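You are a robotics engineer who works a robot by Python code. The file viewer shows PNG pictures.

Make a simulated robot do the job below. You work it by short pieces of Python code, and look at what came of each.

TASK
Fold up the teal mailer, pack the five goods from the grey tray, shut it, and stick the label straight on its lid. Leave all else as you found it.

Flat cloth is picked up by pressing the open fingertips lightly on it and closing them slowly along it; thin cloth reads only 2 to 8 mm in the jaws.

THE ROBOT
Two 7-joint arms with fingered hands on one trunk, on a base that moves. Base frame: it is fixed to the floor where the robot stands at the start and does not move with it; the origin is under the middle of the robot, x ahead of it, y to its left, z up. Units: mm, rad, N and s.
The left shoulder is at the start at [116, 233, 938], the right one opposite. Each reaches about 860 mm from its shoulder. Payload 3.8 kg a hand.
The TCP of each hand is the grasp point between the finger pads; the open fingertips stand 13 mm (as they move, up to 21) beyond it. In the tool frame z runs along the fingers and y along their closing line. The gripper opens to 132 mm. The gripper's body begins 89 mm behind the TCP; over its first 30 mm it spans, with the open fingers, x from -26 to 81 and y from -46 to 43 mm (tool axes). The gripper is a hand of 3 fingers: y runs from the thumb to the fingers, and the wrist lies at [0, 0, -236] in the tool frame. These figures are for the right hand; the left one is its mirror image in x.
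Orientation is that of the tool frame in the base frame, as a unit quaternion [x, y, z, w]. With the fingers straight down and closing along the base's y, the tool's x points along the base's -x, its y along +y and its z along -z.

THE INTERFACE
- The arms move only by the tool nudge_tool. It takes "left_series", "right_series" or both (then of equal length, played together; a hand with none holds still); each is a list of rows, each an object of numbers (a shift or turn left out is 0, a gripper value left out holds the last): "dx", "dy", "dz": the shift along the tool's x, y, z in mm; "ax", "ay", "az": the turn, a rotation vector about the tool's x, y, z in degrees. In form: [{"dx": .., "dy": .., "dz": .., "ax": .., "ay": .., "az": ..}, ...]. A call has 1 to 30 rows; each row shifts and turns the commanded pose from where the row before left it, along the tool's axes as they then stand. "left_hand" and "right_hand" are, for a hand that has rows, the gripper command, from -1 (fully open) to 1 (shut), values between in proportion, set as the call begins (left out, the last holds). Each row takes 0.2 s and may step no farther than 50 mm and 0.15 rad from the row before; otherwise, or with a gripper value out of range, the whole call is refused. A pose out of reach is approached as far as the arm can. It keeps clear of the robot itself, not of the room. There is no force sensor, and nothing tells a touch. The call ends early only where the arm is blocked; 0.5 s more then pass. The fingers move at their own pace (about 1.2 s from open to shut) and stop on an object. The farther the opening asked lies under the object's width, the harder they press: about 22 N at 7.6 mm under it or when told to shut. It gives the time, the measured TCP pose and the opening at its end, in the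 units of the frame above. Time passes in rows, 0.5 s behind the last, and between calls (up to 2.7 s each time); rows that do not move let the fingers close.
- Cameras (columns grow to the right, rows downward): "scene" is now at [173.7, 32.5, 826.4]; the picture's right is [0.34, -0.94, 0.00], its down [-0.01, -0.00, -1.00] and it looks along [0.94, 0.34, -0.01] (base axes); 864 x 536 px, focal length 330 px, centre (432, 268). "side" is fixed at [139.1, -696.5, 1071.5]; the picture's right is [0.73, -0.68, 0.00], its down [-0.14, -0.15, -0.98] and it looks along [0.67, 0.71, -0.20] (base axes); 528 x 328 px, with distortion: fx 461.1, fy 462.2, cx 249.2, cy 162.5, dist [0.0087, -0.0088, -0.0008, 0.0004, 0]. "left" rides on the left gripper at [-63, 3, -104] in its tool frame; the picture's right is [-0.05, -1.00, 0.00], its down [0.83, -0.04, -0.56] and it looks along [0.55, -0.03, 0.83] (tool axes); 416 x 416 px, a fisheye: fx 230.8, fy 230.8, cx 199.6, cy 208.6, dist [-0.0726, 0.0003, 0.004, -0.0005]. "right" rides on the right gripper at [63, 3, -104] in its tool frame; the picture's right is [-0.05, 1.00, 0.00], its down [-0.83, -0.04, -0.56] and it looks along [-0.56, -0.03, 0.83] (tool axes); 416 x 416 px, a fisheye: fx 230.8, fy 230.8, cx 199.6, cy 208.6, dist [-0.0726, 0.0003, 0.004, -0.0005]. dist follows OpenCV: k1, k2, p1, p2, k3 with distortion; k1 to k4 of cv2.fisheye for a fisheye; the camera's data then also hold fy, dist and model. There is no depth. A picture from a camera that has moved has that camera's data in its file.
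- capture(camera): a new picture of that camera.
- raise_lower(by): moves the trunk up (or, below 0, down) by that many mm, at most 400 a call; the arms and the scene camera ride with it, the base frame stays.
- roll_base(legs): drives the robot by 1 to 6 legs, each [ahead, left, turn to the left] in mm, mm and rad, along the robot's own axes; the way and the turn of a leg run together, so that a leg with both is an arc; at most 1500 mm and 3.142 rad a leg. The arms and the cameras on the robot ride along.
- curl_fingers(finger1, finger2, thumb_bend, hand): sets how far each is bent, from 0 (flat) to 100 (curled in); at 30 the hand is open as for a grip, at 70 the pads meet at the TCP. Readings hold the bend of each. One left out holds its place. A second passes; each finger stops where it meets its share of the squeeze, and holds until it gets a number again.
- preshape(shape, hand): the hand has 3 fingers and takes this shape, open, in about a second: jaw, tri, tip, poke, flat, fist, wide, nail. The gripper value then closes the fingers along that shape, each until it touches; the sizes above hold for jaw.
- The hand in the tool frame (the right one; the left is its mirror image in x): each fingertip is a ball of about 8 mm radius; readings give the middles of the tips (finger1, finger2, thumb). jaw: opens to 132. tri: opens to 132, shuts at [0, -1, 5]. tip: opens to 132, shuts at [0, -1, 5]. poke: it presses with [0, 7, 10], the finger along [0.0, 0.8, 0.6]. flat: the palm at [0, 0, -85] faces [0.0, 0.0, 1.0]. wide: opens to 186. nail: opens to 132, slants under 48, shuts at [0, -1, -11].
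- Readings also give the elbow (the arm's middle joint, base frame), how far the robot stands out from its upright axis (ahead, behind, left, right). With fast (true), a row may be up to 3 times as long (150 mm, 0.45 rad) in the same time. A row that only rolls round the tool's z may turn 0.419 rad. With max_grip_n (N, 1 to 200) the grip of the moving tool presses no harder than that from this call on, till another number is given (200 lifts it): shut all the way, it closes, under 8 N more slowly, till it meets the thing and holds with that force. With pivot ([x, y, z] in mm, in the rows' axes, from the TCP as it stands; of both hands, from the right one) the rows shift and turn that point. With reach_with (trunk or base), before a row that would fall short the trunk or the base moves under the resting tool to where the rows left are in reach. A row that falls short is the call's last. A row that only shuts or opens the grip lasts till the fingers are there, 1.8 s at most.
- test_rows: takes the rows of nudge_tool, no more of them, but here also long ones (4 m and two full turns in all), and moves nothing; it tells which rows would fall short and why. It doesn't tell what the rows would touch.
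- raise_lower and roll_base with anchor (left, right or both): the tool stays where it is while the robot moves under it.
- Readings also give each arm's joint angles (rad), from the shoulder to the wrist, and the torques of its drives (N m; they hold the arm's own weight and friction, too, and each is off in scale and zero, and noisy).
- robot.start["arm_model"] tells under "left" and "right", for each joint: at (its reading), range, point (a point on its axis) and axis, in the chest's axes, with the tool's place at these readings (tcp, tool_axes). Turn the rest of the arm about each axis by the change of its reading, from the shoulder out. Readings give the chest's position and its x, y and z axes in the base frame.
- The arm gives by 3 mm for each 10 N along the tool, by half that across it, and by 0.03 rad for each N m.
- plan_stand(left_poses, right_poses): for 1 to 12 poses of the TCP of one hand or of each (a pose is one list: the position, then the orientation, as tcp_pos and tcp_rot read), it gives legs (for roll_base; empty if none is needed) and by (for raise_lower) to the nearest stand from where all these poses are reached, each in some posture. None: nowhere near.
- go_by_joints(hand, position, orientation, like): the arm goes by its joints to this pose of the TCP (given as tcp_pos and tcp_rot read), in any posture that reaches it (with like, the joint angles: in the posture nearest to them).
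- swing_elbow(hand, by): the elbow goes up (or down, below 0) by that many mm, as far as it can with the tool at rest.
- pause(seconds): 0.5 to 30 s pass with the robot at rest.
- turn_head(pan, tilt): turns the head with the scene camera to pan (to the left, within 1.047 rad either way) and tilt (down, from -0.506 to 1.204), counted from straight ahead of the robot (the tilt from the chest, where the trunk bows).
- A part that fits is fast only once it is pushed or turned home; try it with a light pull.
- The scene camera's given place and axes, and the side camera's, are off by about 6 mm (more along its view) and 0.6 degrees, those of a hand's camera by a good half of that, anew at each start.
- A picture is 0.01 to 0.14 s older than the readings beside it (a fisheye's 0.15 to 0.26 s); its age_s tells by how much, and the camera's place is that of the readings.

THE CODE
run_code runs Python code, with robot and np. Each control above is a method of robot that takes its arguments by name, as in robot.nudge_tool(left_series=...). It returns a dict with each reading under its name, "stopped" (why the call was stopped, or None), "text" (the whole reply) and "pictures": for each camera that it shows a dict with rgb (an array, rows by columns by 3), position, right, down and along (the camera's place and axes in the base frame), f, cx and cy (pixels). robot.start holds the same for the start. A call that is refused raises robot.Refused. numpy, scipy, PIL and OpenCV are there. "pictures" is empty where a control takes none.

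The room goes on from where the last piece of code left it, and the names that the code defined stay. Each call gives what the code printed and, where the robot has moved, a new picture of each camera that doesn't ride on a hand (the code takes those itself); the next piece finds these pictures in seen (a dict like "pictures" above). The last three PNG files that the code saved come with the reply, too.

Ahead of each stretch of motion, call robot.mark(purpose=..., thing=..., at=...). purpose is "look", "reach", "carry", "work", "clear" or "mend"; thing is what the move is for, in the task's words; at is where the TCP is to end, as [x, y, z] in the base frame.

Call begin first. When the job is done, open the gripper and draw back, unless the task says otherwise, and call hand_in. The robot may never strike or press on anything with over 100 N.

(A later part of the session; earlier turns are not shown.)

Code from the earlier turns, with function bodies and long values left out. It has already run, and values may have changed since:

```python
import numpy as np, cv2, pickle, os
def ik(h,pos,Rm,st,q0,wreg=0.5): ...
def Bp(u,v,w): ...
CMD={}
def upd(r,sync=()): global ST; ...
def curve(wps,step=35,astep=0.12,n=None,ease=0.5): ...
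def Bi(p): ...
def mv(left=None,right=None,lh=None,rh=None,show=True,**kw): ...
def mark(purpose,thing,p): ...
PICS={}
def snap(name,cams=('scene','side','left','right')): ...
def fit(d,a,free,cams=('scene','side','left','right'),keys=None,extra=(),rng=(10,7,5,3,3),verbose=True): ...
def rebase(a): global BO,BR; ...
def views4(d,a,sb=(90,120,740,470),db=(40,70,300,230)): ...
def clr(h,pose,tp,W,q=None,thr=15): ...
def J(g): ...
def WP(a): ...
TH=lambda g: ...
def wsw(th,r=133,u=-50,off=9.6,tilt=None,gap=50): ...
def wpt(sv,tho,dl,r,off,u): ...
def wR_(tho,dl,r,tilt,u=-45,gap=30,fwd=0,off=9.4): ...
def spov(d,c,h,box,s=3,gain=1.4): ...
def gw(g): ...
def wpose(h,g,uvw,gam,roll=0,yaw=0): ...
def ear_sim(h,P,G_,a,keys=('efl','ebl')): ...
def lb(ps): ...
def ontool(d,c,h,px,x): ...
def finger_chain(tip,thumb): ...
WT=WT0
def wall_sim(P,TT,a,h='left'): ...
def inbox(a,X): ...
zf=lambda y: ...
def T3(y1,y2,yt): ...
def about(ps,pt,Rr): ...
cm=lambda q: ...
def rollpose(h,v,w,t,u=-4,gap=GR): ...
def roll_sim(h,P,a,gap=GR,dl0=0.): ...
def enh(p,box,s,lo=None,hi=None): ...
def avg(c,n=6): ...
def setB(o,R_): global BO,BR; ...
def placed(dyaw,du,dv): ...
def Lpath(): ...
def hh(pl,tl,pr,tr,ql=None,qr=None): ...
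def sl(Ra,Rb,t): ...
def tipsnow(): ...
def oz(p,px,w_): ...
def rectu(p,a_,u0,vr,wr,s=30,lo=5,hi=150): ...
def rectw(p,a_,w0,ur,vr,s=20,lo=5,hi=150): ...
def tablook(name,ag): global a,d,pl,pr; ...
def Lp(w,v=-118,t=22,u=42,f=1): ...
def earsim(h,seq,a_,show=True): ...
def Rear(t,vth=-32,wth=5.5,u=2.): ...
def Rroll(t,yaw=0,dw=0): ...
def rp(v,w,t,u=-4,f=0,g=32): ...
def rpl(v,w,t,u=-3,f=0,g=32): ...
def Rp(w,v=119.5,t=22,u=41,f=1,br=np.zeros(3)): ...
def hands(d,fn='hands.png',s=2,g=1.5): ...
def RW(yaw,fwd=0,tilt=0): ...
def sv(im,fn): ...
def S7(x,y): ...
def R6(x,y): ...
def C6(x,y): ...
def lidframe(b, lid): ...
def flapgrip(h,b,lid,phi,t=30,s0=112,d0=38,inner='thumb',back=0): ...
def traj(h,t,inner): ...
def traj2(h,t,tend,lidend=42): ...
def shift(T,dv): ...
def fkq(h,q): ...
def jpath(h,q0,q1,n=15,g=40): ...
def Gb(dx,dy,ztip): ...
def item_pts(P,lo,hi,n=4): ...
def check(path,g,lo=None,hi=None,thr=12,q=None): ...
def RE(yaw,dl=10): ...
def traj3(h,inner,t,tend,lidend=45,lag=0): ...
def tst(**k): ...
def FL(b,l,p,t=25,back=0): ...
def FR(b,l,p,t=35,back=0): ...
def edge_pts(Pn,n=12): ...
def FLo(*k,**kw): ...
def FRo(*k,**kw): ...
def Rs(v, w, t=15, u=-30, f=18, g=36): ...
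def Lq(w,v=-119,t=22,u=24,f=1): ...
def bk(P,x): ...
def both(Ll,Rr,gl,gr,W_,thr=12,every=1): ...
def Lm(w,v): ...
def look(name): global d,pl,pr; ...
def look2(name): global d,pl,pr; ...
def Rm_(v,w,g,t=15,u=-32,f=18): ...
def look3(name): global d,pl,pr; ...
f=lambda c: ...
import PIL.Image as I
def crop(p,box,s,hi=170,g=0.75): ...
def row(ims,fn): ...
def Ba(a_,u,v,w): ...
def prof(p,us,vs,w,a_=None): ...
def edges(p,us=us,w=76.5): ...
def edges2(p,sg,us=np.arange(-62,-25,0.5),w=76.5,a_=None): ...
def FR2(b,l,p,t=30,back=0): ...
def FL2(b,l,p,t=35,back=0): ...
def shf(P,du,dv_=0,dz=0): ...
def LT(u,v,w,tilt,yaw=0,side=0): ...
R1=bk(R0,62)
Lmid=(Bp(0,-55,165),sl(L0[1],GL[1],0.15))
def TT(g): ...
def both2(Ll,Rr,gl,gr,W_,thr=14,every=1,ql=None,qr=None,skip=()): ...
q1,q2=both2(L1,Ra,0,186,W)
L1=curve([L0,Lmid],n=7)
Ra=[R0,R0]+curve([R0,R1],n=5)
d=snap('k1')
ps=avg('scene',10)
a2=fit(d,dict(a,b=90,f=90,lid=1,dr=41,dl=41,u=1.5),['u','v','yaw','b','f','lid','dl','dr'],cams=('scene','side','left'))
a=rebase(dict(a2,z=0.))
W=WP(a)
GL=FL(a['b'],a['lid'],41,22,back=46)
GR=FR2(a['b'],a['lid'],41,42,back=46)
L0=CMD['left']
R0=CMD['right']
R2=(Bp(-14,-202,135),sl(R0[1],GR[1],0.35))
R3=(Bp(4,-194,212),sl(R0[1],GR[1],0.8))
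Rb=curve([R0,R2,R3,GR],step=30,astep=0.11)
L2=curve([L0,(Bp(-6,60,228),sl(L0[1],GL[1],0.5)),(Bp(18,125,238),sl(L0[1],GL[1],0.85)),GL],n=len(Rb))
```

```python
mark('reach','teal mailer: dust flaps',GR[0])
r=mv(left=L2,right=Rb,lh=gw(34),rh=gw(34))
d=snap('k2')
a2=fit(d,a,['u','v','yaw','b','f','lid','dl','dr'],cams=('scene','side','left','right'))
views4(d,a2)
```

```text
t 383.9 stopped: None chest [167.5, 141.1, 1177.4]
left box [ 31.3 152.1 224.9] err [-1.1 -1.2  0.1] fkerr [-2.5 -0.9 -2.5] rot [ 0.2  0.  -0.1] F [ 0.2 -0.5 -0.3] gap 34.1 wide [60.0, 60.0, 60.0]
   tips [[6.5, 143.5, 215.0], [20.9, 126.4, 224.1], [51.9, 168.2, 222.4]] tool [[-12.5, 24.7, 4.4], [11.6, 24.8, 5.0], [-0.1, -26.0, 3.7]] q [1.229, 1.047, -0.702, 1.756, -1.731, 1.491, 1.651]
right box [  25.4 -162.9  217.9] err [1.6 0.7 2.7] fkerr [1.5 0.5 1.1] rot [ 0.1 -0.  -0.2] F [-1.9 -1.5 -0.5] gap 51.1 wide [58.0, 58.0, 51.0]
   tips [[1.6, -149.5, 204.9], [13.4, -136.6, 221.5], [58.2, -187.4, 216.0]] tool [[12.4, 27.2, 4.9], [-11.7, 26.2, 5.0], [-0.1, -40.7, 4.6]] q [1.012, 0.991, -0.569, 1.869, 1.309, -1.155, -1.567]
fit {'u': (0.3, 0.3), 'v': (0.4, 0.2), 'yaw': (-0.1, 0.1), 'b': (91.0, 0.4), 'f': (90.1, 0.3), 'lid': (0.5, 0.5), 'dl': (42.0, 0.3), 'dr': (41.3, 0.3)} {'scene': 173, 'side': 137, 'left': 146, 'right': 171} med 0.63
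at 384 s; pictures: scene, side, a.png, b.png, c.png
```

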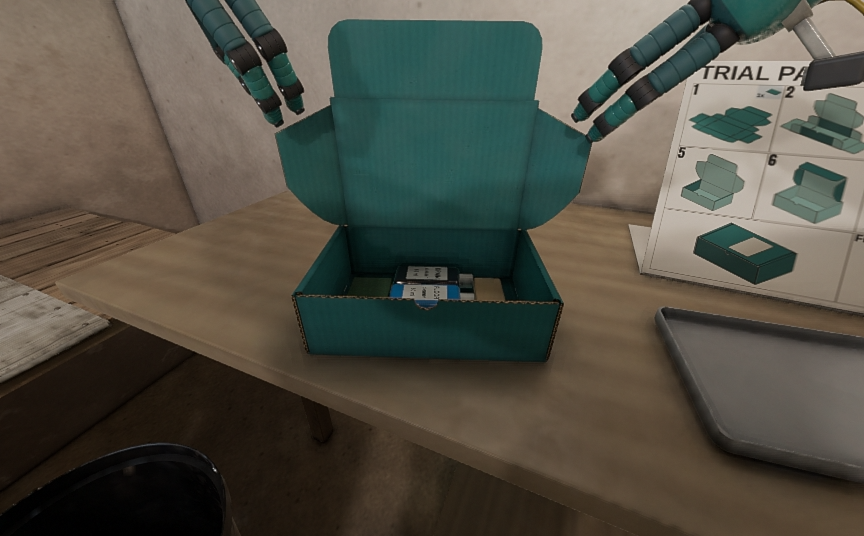

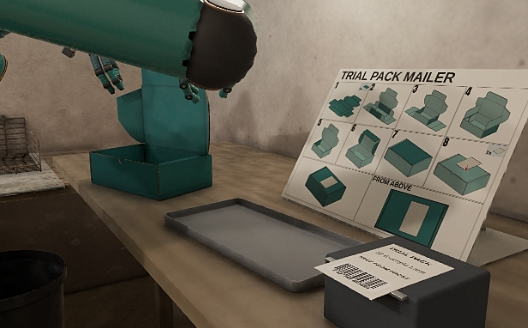

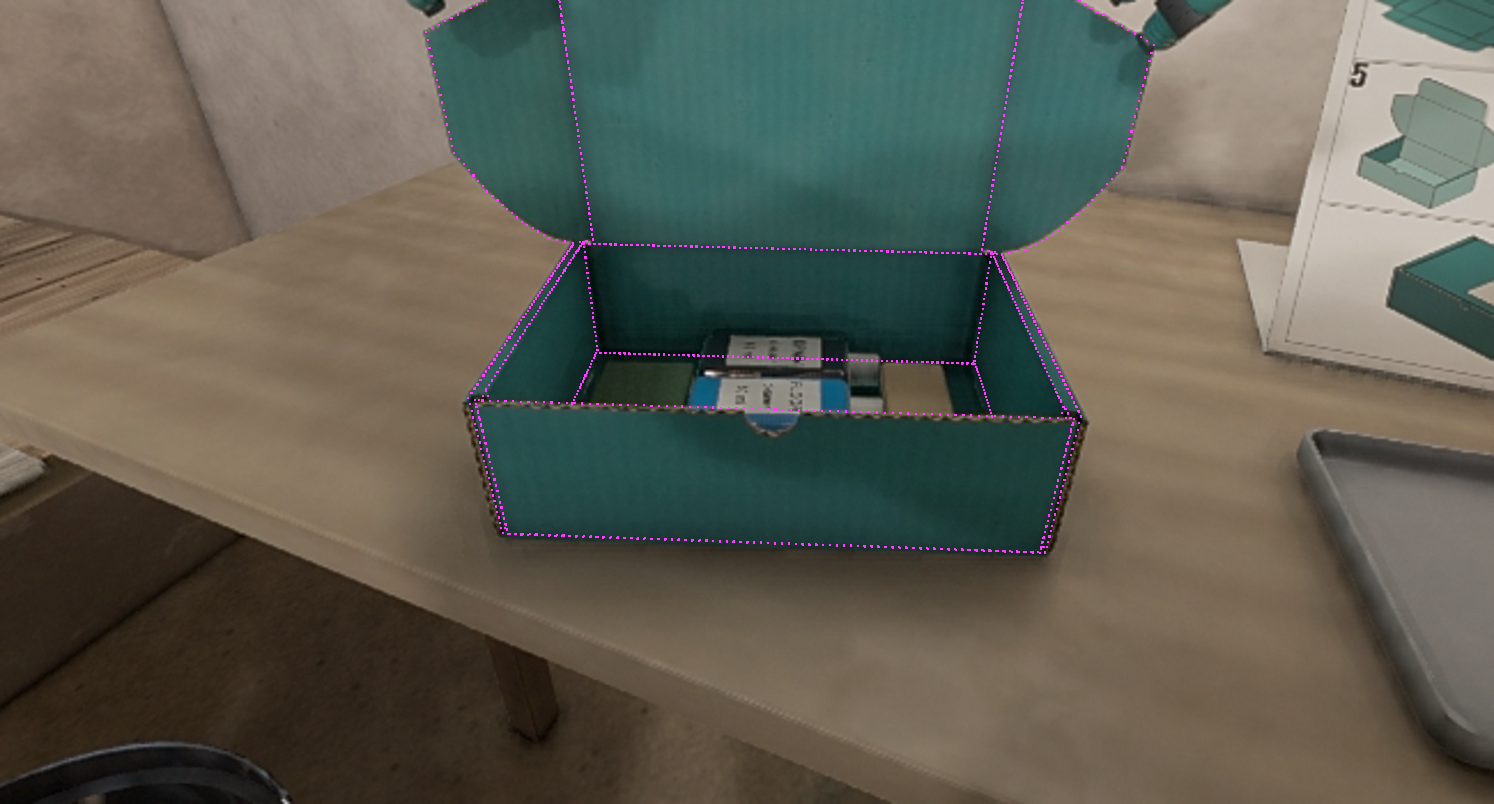

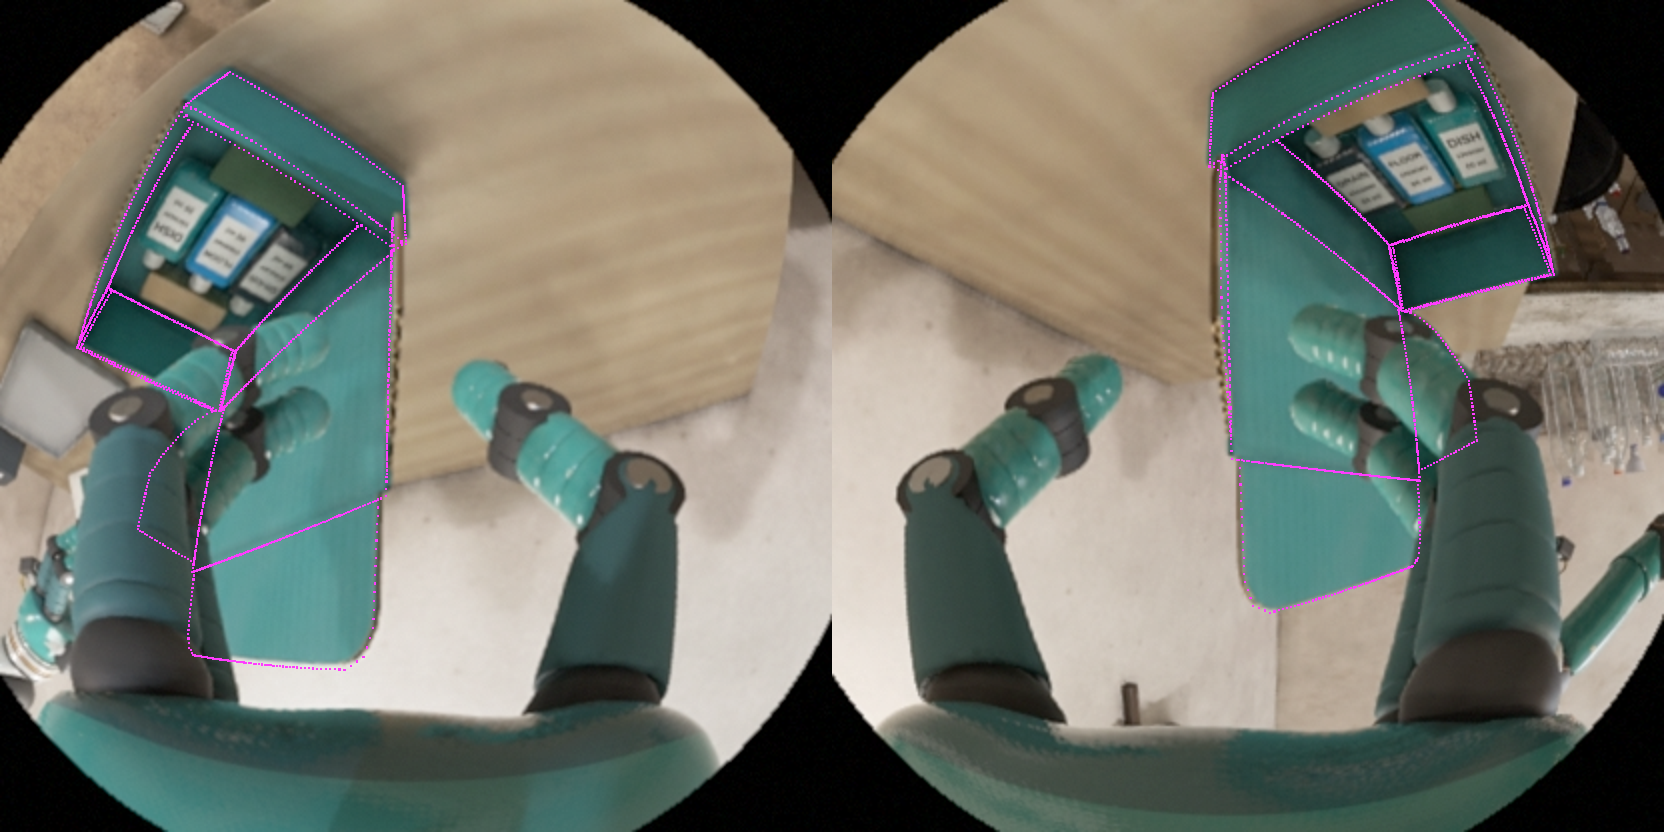

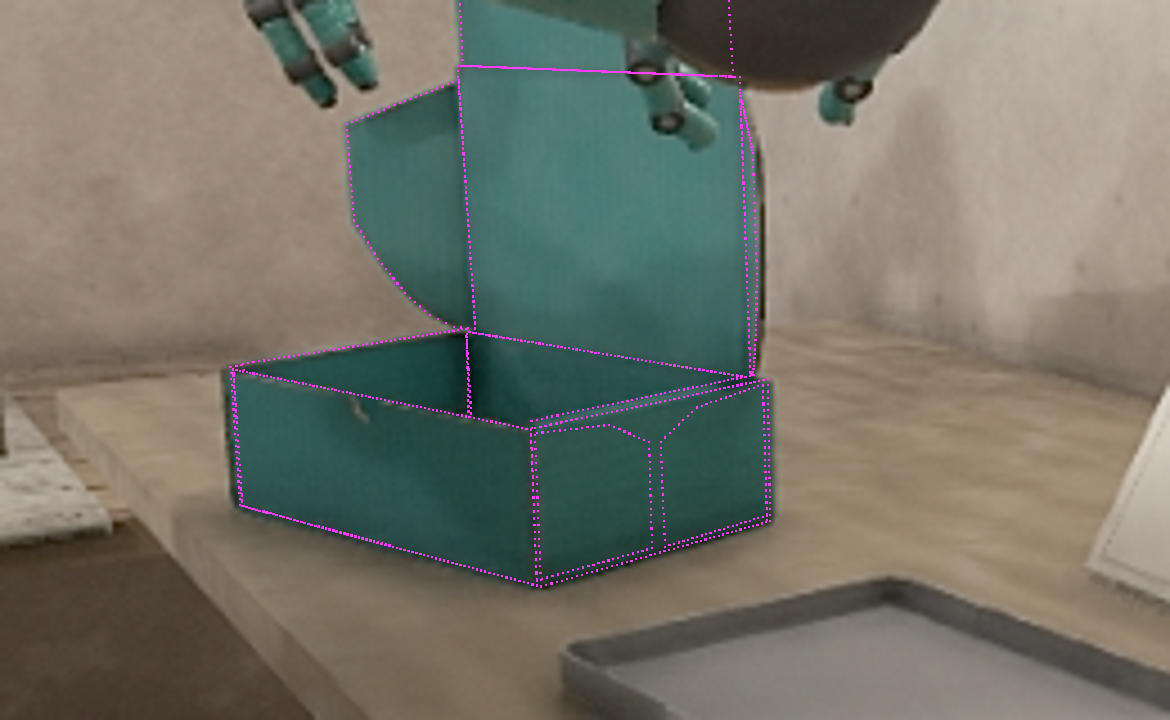

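```python
a=rebase(dict(a2,z=0.,b=90,lid=1.5));W=WP(a)
gL=FL(90,1.5,41.5,22);gR=FR2(90,1.5,41,42)
mark('reach','teal mailer: dust flaps',gR[0])
r=mv(left=curve([CMD['left'],gL],n=5),right=curve([CMD['right'],gR],n=5),lh=gw(22),rh=gw(22),show=False)
r=mv(left=[gL],right=[gR],lh=1,rh=1,max_grip_n=13)
d=snap('k3');views4(d,a)
```

```text
BO [689.77 222.8  800.2 ] yaw 7.96
t 387.8 stopped: None chest [167.7, 141.5, 1177.4]
left box [ 46.  139.9 182.9] err [ 0.4 -0.2 -0.4] fkerr [-0.7 -0.1 -0.7] rot [ 0.1 -0.4  0.1] F [ 0.  -0.8 -0.8] gap 0.1 wide [70.0, 70.0, 70.0]
   tips [[34.8, 142.1, 173.6], [49.3, 125.8, 182.9], [52.5, 143.9, 179.7]] tool [[-12.0, 7.2, 4.8], [11.7, 6.9, 4.8], [-0.2, -7.4, 3.6]] q [1.201, 0.979, -0.75, 1.689, -1.798, 1.433, 1.639]
right box [  47.5 -140.2  183.3] err [1.7 0.2 0.8] fkerr [ 0.4  0.4 -1.9] rot [ 0.   0.1 -0.1] F [-2.  -1.5 -1.8] gap 0.1 wide [70.0, 70.0, 71.0]
   tips [[38.8, -139.5, 171.4], [50.4, -126.1, 187.8], [55.1, -143.9, 180.3]] tool [[11.8, 7.2, 5.1], [-12.4, 7.0, 5.2], [0.5, -8.1, 3.8]] q [1.031, 0.89, -0.639, 1.763, 1.246, -1.124, -1.59]
at 388 s; pictures: scene, side, a.png, b.png, c.png
```

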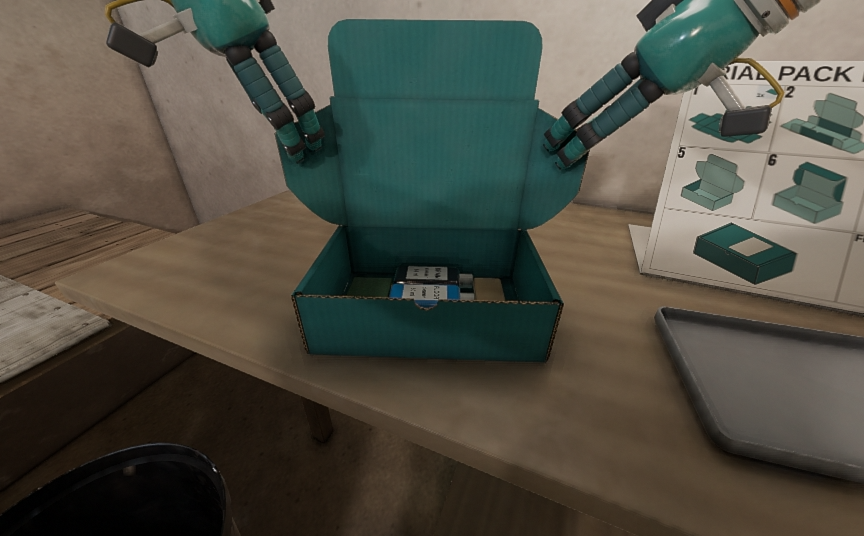

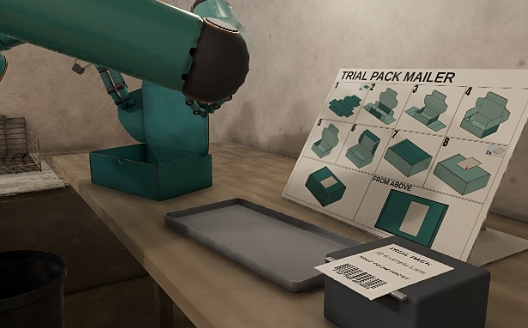

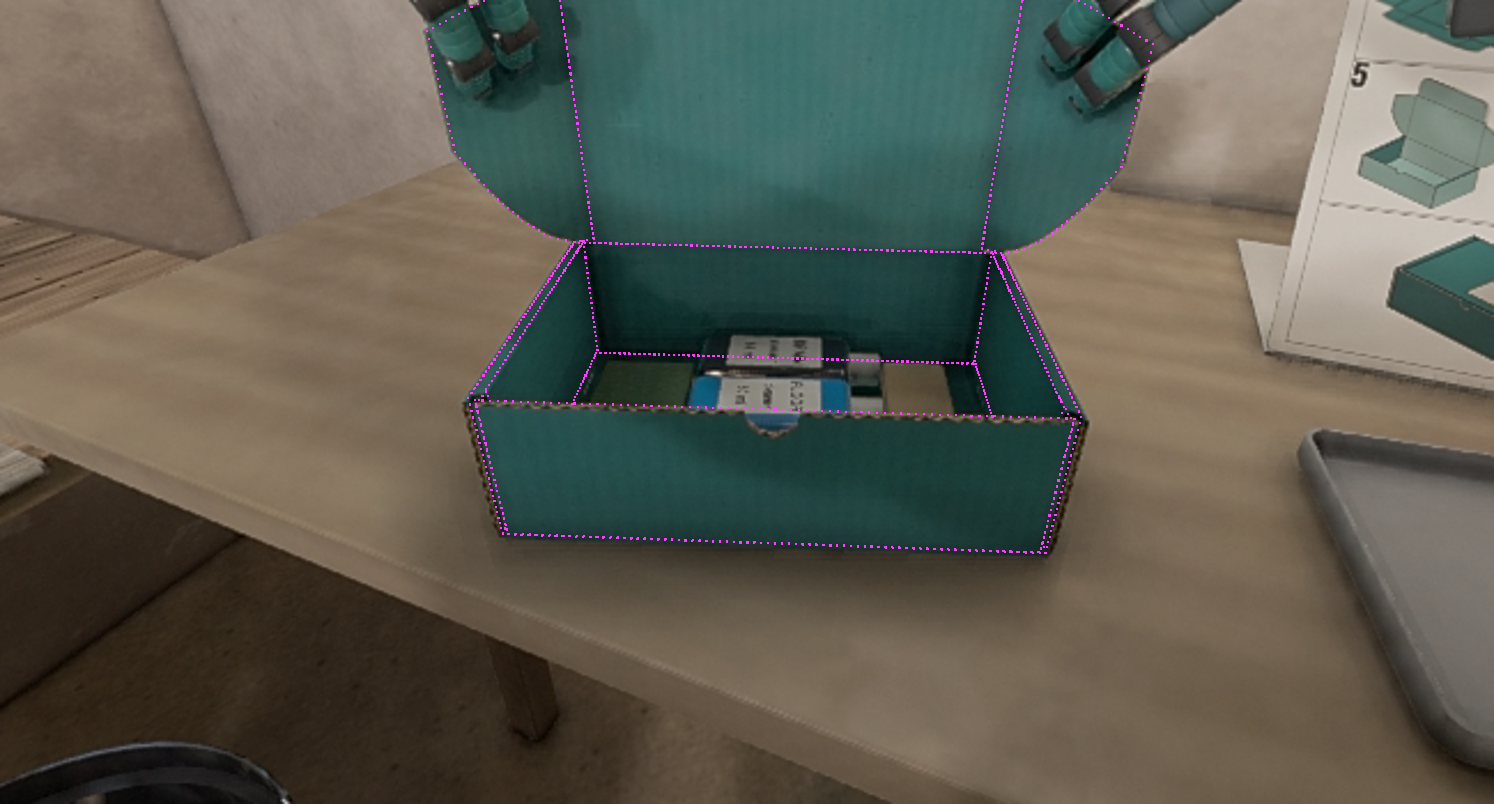

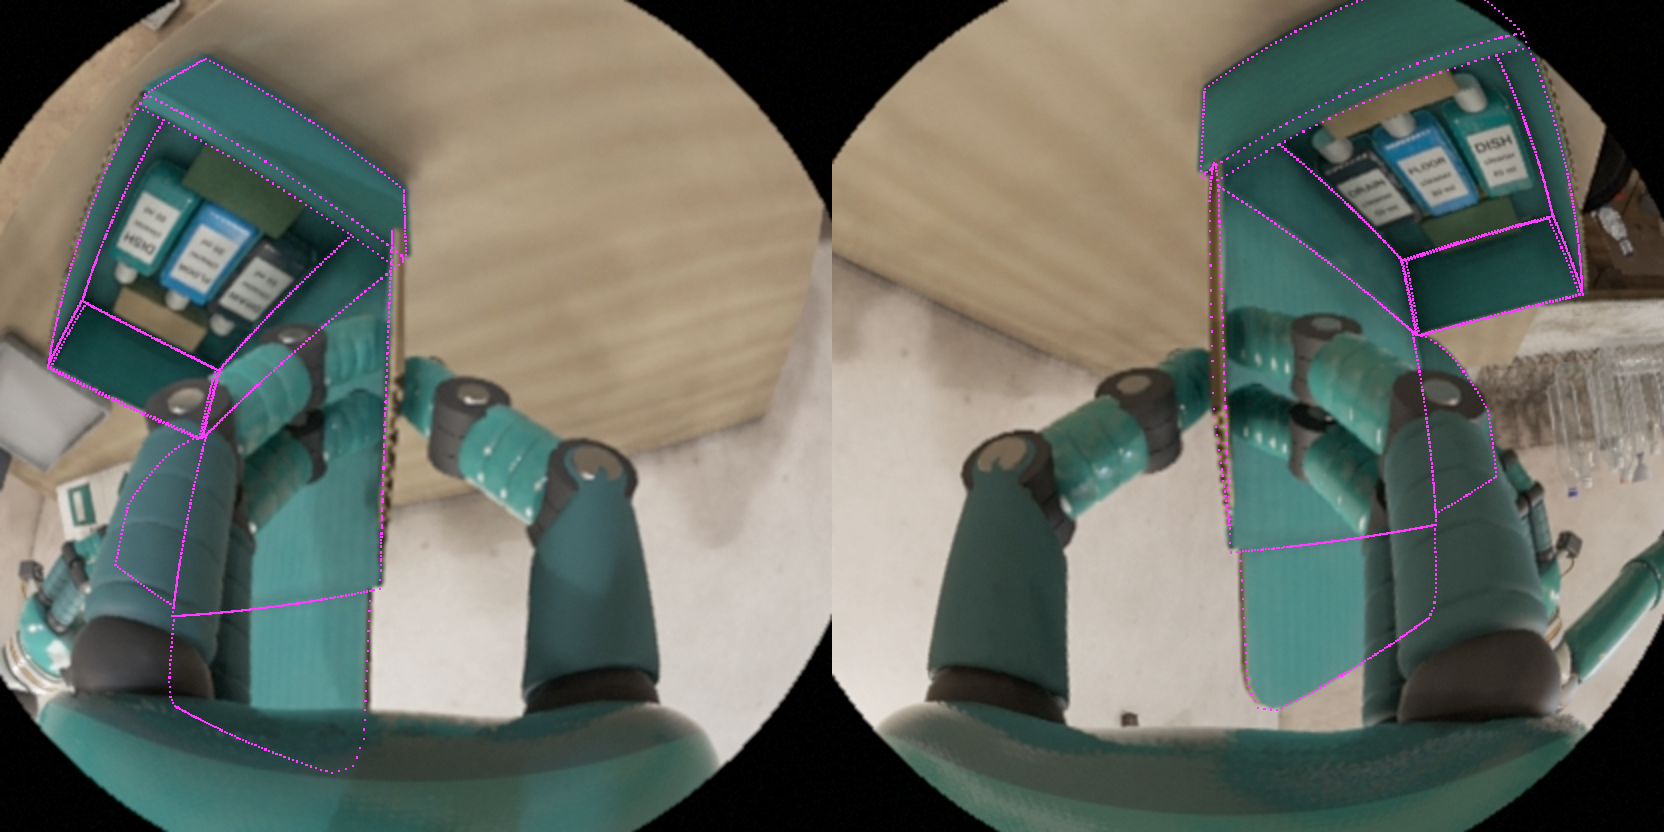

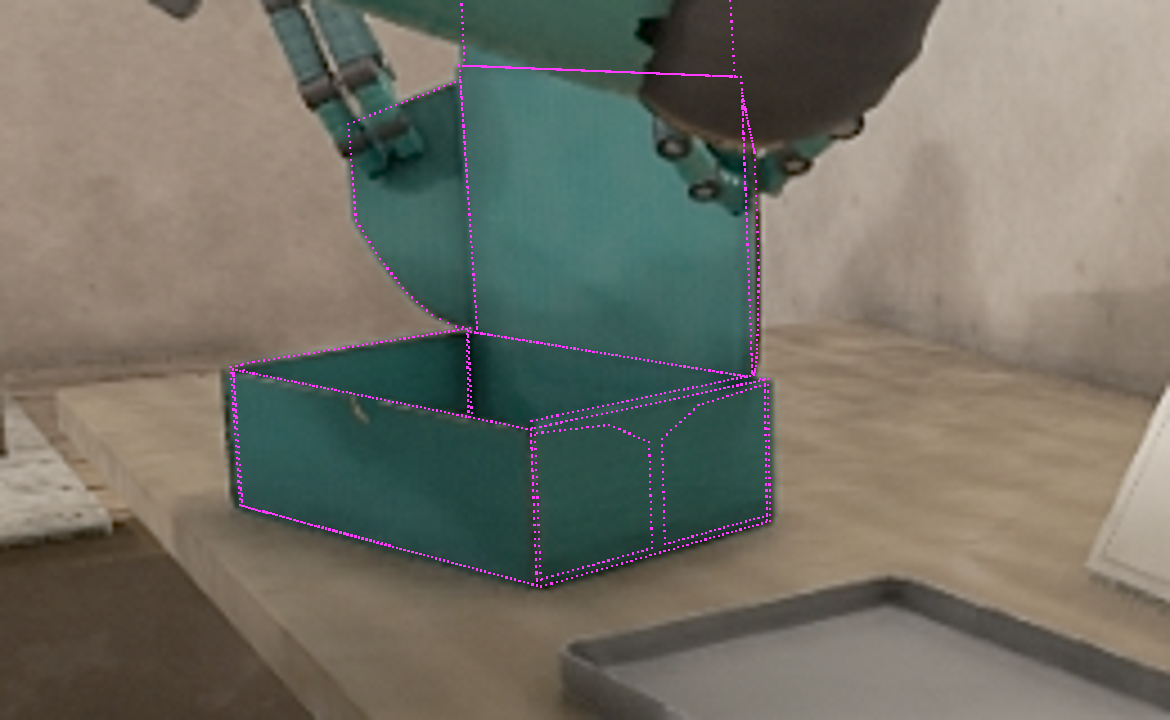

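```python
def FLx(l,p,t,rho=0,back=0):
    P=FL(90,l,p,t,back);return (P[0],FL(90,l,p-rho,t)[1])
def lidpath(tend,rho,lend=45):
    Ls=[];Rr=[];st=[]
    for p_ in (46,53,60.5,68,75.5,83,90,95):
        k=(p_-41)/54;Ls.append(FLx(1.5,p_,22-3*k));Rr.append(FR2(90,1.5,p_,42));st.append((1.5,p_))
    for l_ in np.linspace(1.5,lend,11)[1:]:
        k=(l_-1.5)/(lend-1.5);Ls.append(FLx(l_,96-2*k,19+(tend-19)*k,rho*k));Rr.append(FR2(90,l_,96-2*k,42+2*k));st.append((l_,96-2*k))
    return Ls,Rr,st
for tend in (3,6,9):
    for rho in (0,6,10):
        Ls,Rr,st=lidpath(tend,rho)
        c=f(clr('left',Ls[-1],J(2),WP(dict(a,lid=45,dl=94,dr=94)),None,16));c.pop('dl',None)
        print(tend,rho,tst(left=Ls,right=Rr)[:110],c)
```

```text
3 0 every row is in reach {'lid': (15.4, 'f1.4'), 'tuck': (10.8, 'body12')}
3 6 every row is in reach {'tuck': (9.8, 'body12')}
3 10 every row is in reach {'tuck': (9.2, 'body12')}
6 0 left hand would fall short: row 18 (row 18: joint 5, 7 at its end (1 is at the shoulder); short by 7.0 mm and  {'tuck': (15.5, 'body12')}
6 6 every row is in reach {'tuck': (14.8, 'body12')}
6 10 every row is in reach {'tuck': (14.5, 'body12')}
9 0 left hand would fall short: row 17, 18 (row 17: joint 5, 7 at its end (1 is at the shoulder); short by 3.0 mm  {}
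9 6 left hand would fall short: row 18 (row 18: joint 5, 7 at its end (1 is at the shoulder); short by 9.0 mm and  {}
9 10 left hand would fall short: row 18 (row 18: joint 5, 7 at its end (1 is at the shoulder); short by 7.0 mm and  {}
at 388 s; pictures: scene, side
```

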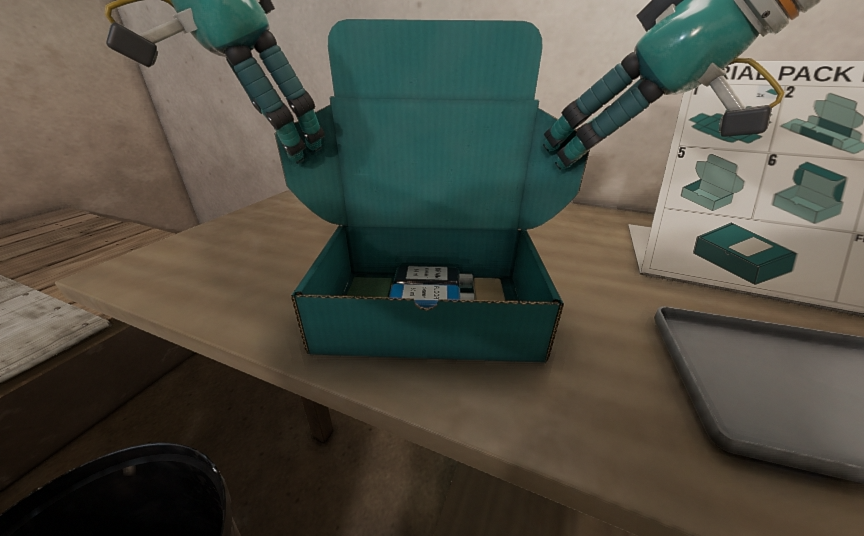

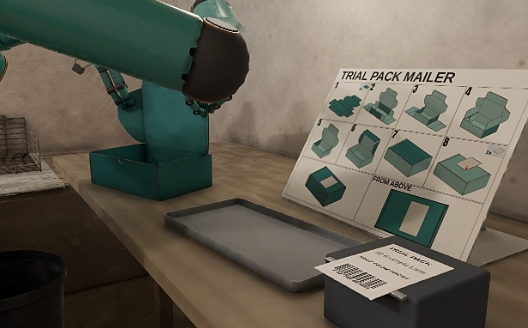

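```python
Ls,Rr,st=lidpath(3,3)
mark('work','teal mailer: fold dust flaps in and lower the lid',Rr[-1][0])
r=mv(left=Ls[:12],right=Rr[:12]);print(st[11])
d=snap('k4');ps=avg('scene',8)
a2=fit(d,dict(a,lid=st[11][0],dl=95,dr=95),['u','v','yaw','lid','dl','dr'],cams=('scene','side','left','right'))
print(edges2(ps,-1,a_=a2)[:3],edges2(ps,1,a_=a2)[:3])
views4(d,a2)
```

```text
t 390.6 stopped: None chest [166.9, 141.4, 1177.4]
left box [  1.6 105.3 167.9] err [-0.3 -0.   2.8] fkerr [-0.7  0.2  2.1] rot [ 0.  -0.3  0.4] F [0.2 1.5 3.2] gap 0.1 wide [71.0, 71.0, 70.0]
   tips [[-4.9, 98.2, 157.0], [14.8, 100.4, 170.3], [3.9, 113.5, 164.3]] tool [[-11.8, 6.3, 5.7], [12.1, 5.9, 4.8], [0.6, -8.1, 4.4]] q [1.199, 0.84, -0.88, 2.035, -2.309, 1.703, 2.934]
right box [   2.3 -104.9  167.9] err [0.9 0.3 4. ] fkerr [-1.5 -0.1  2.4] rot [ 0.2 -0.4 -0. ] F [-1.7 -2.2 -0. ] gap 0.1 wide [71.0, 70.0, 71.0]
   tips [[0.9, -96.9, 155.5], [13.3, -99.1, 176.6], [4.7, -113.2, 165.4]] tool [[12.2, 7.5, 4.1], [-12.4, 7.0, 5.2], [0.5, -8.1, 3.8]] q [1.0, 0.609, -1.004, 2.142, -0.005, -1.682, -0.209]
(np.float64(18.9), np.float64(95.2))
fit {'u': (-5.7, 0.3), 'v': (-0.4, 0.2), 'yaw': (0.2, 0.1), 'lid': (18.6, 0.2), 'dl': (95.2, 0.3), 'dr': (98.5, 0.2)} {'scene': 128, 'side': 97, 'left': 66, 'right': 34} med 0.68
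(-120.05, -115.57, 4.49) (-121.77, -115.49, 6.28)
at 391 s; pictures: scene, side, a.png, b.png, c.png
```

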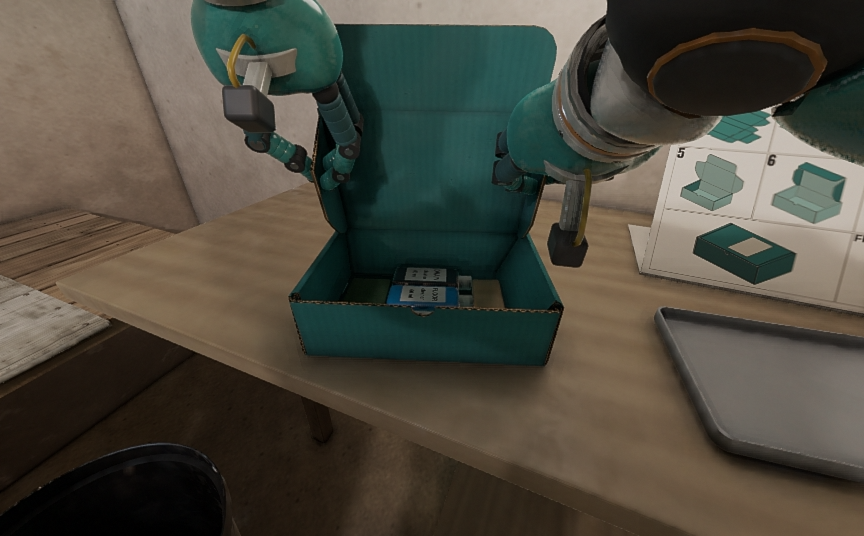

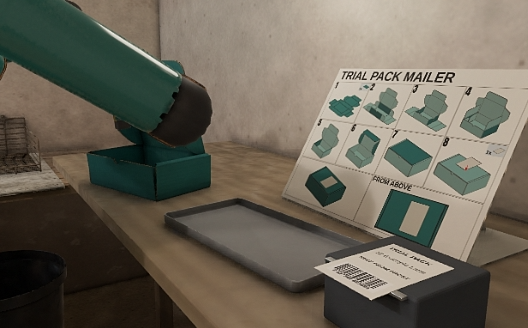

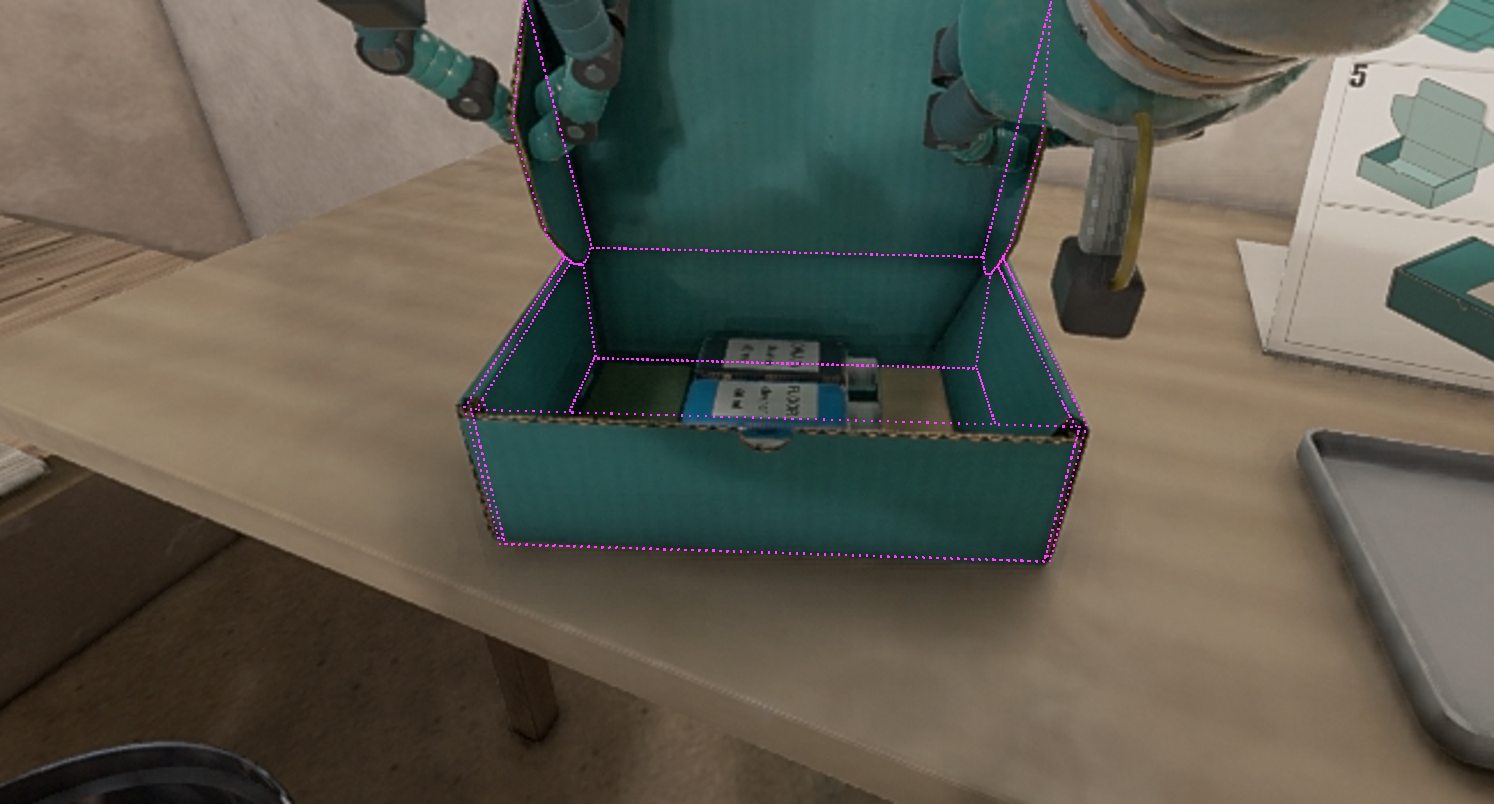

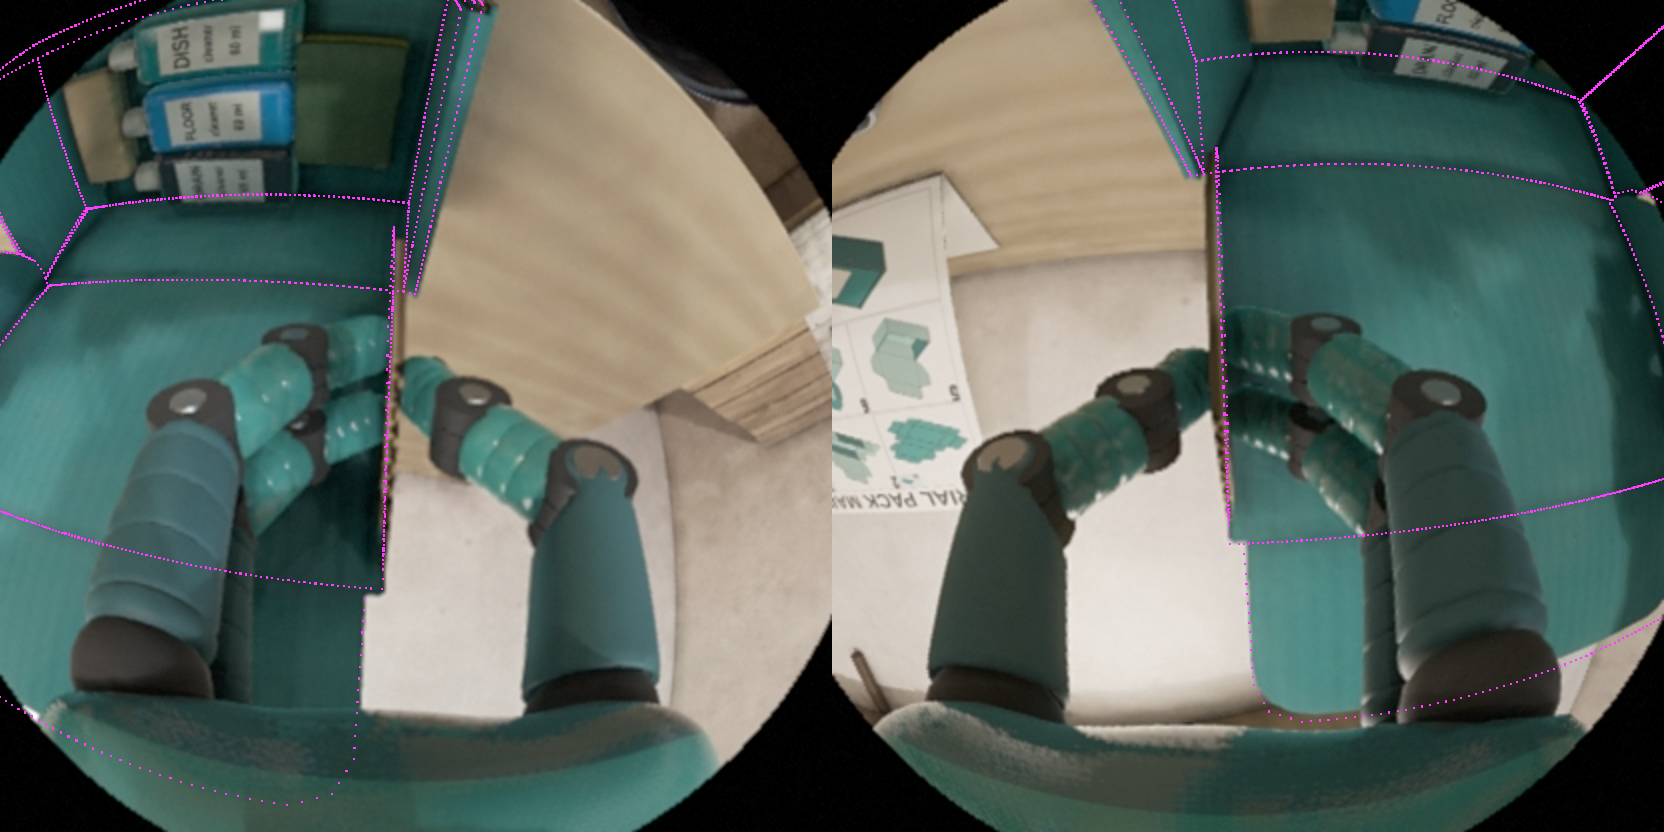

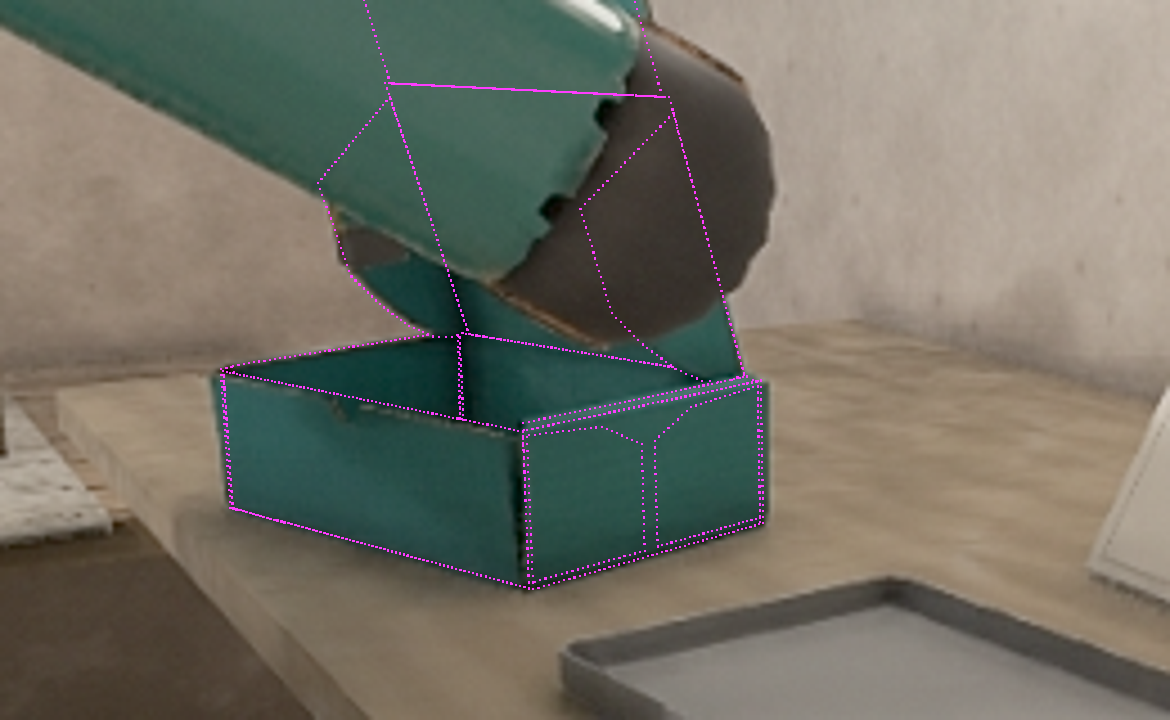

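```python
aK=dict(a,u=0,v=0,yaw=0)
def foot(p,sg,us,w=3.0,a_=aK):
    vs_=np.arange(104,124,0.25)
    P=prof(p,us,sg*vs_,w,a_);R_=P[:,0]
    from scipy.ndimage import gaussian_filter1d as gf
    hp=R_-gf(R_,10);i=hp[8:-8].argmax()+8
    return float(vs_[i]),round(float(hp[i]),1),R_[::4].round(0).astype(int).tolist()
for k in ('k1','k2','k3'):
    p=PICS[k]['scene']
    print(k,'L',foot(p,1,np.arange(28,52,0.5)),edges2(p,1,a_=aK)[:3]);print('   R',foot(p,-1,np.arange(28,52,0.5)),edges2(p,-1,a_=aK)[:3])
p=PICS['k1']['left']
for us_ in (np.arange(28,52,0.5),np.arange(-50,-26,0.5)):
    print('Lcam L',foot(p,1,us_));print('Lcam R',foot(p,-1,us_))
for k,c,sg in (('k2','right',1),('k3','right',1),('k2','left',-1),('k3','left',-1)):
    for us_ in (np.arange(28,52,0.5),np.arange(-50,-26,0.5)): print(k,c,sg,foot(PICS[k][c],sg,us_))
```

```text
k1 L (111.5, 11.9, [15, 14, 9, 6, 4, 3, 7, 20, 20, 8, 5, 6, 6, 6, 6, 6, 6, 6, 6, 6]) (-119.49, -112.97, 6.52)
   R (112.0, 7.1, [4, 5, 6, 6, 4, 3, 1, 6, 14, 8, 4, 5, 6, 5, 6, 6, 6, 6, 7, 7]) (-120.89, -114.36, 6.52)
k2 L (111.5, 13.3, [16, 15, 11, 6, 4, 3, 6, 20, 23, 9, 5, 7, 7, 7, 6, 6, 7, 7, 6, 7]) (-119.58, -112.75, 6.83)
   R (112.0, 5.6, [5, 5, 5, 5, 4, 3, 1, 6, 12, 8, 5, 6, 6, 6, 6, 6, 6, 6, 7, 7]) (-120.72, -114.25, 6.47)
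k3 L (111.25, 13.9, [16, 14, 9, 5, 4, 3, 9, 23, 20, 7, 6, 7, 7, 6, 5, 6, 6, 7, 7, 7]) (-119.52, -112.42, 7.1)
   R (112.25, 4.9, [4, 4, 5, 5, 4, 3, 2, 3, 10, 8, 5, 5, 5, 5, 6, 6, 6, 6, 6, 7]) (-120.94, -114.54, 6.39)
Lcam L (112.25, 4.3, [19, 18, 16, 12, 9, 8, 9, 13, 16, 15, 11, 9, 8, 8, 8, 9, 10, 11, 11, 11])
Lcam R (106.75, 1.0, [8, 8, 9, 9, 8, 7, 6, 5, 6, 7, 7, 7, 7, 7, 8, 8, 9, 9, 10, 11])
Lcam L (112.25, 5.4, [15, 14, 11, 9, 8, 8, 10, 14, 17, 15, 11, 8, 8, 8, 9, 9, 9, 9, 10, 10])
Lcam R (110.75, 2.8, [14, 14, 15, 14, 14, 14, 14, 13, 9, 5, 3, 3, 4, 5, 6, 7, 8, 9, 9, 10])
k2 right 1 (111.5, 0.7, [19, 19, 19, 19, 20, 20, 20, 20, 20, 19, 19, 18, 17, 16, 16, 15, 15, 15, 14, 14])
k2 right 1 (111.5, 2.3, [24, 25, 25, 25, 26, 28, 30, 31, 31, 29, 27, 26, 24, 23, 22, 22, 22, 22, 21, 20])
k3 right 1 (110.0, 1.0, [18, 18, 18, 19, 19, 20, 20, 19, 19, 18, 17, 16, 16, 15, 16, 16, 15, 15, 15, 15])
k3 right 1 (111.25, 2.0, [26, 27, 27, 27, 28, 30, 31, 31, 31, 29, 27, 26, 24, 24, 23, 23, 23, 23, 23, 22])
k2 left -1 (106.0, 3.9, [88, 85, 82, 77, 71, 65, 60, 55, 53, 52, 53, 54, 55, 55, 55, 53, 51, 48, 47, 46])
k2 left -1 (106.0, 7.1, [77, 72, 65, 55, 44, 33, 23, 15, 9, 6, 5, 4, 4, 4, 4, 4, 5, 5, 6, 6])
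k3 left -1 (109.5, 4.1, [64, 63, 63, 62, 60, 58, 53, 47, 39, 31, 23, 16, 11, 9, 7, 7, 7, 7, 8, 8])
k3 left -1 (108.5, 5.1, [72, 72, 72, 71, 68, 63, 56, 47, 38, 28, 19, 13, 8, 6, 4, 4, 4, 4, 5, 6])
at 391 s; pictures: none, as the robot has not moved
```

```python
ks=[k for k in PICS if 'st' in PICS[k] and PICS[k]['st']['t']<215]
def sheet(ks,c,fn,n=12,s=140):
    from PIL import ImageDraw
    o=I.new('RGB',(n*s,((len(ks)+n-1)//n)*s));D=ImageDraw.Draw(o)
    for i,k in enumerate(ks):
        if c in PICS[k]:
            o.paste(I.fromarray(PICS[k][c]['rgb']).resize((s,s)),((i%n)*s,(i//n)*s));D.text(((i%n)*s+2,(i//n)*s+2),k,fill=(255,255,0))
    o.save(fn)
sheet(ks,'right','a.png');sheet(ks,'left','b.png')
```

```text
at 391 s; pictures: a.png, b.png
```

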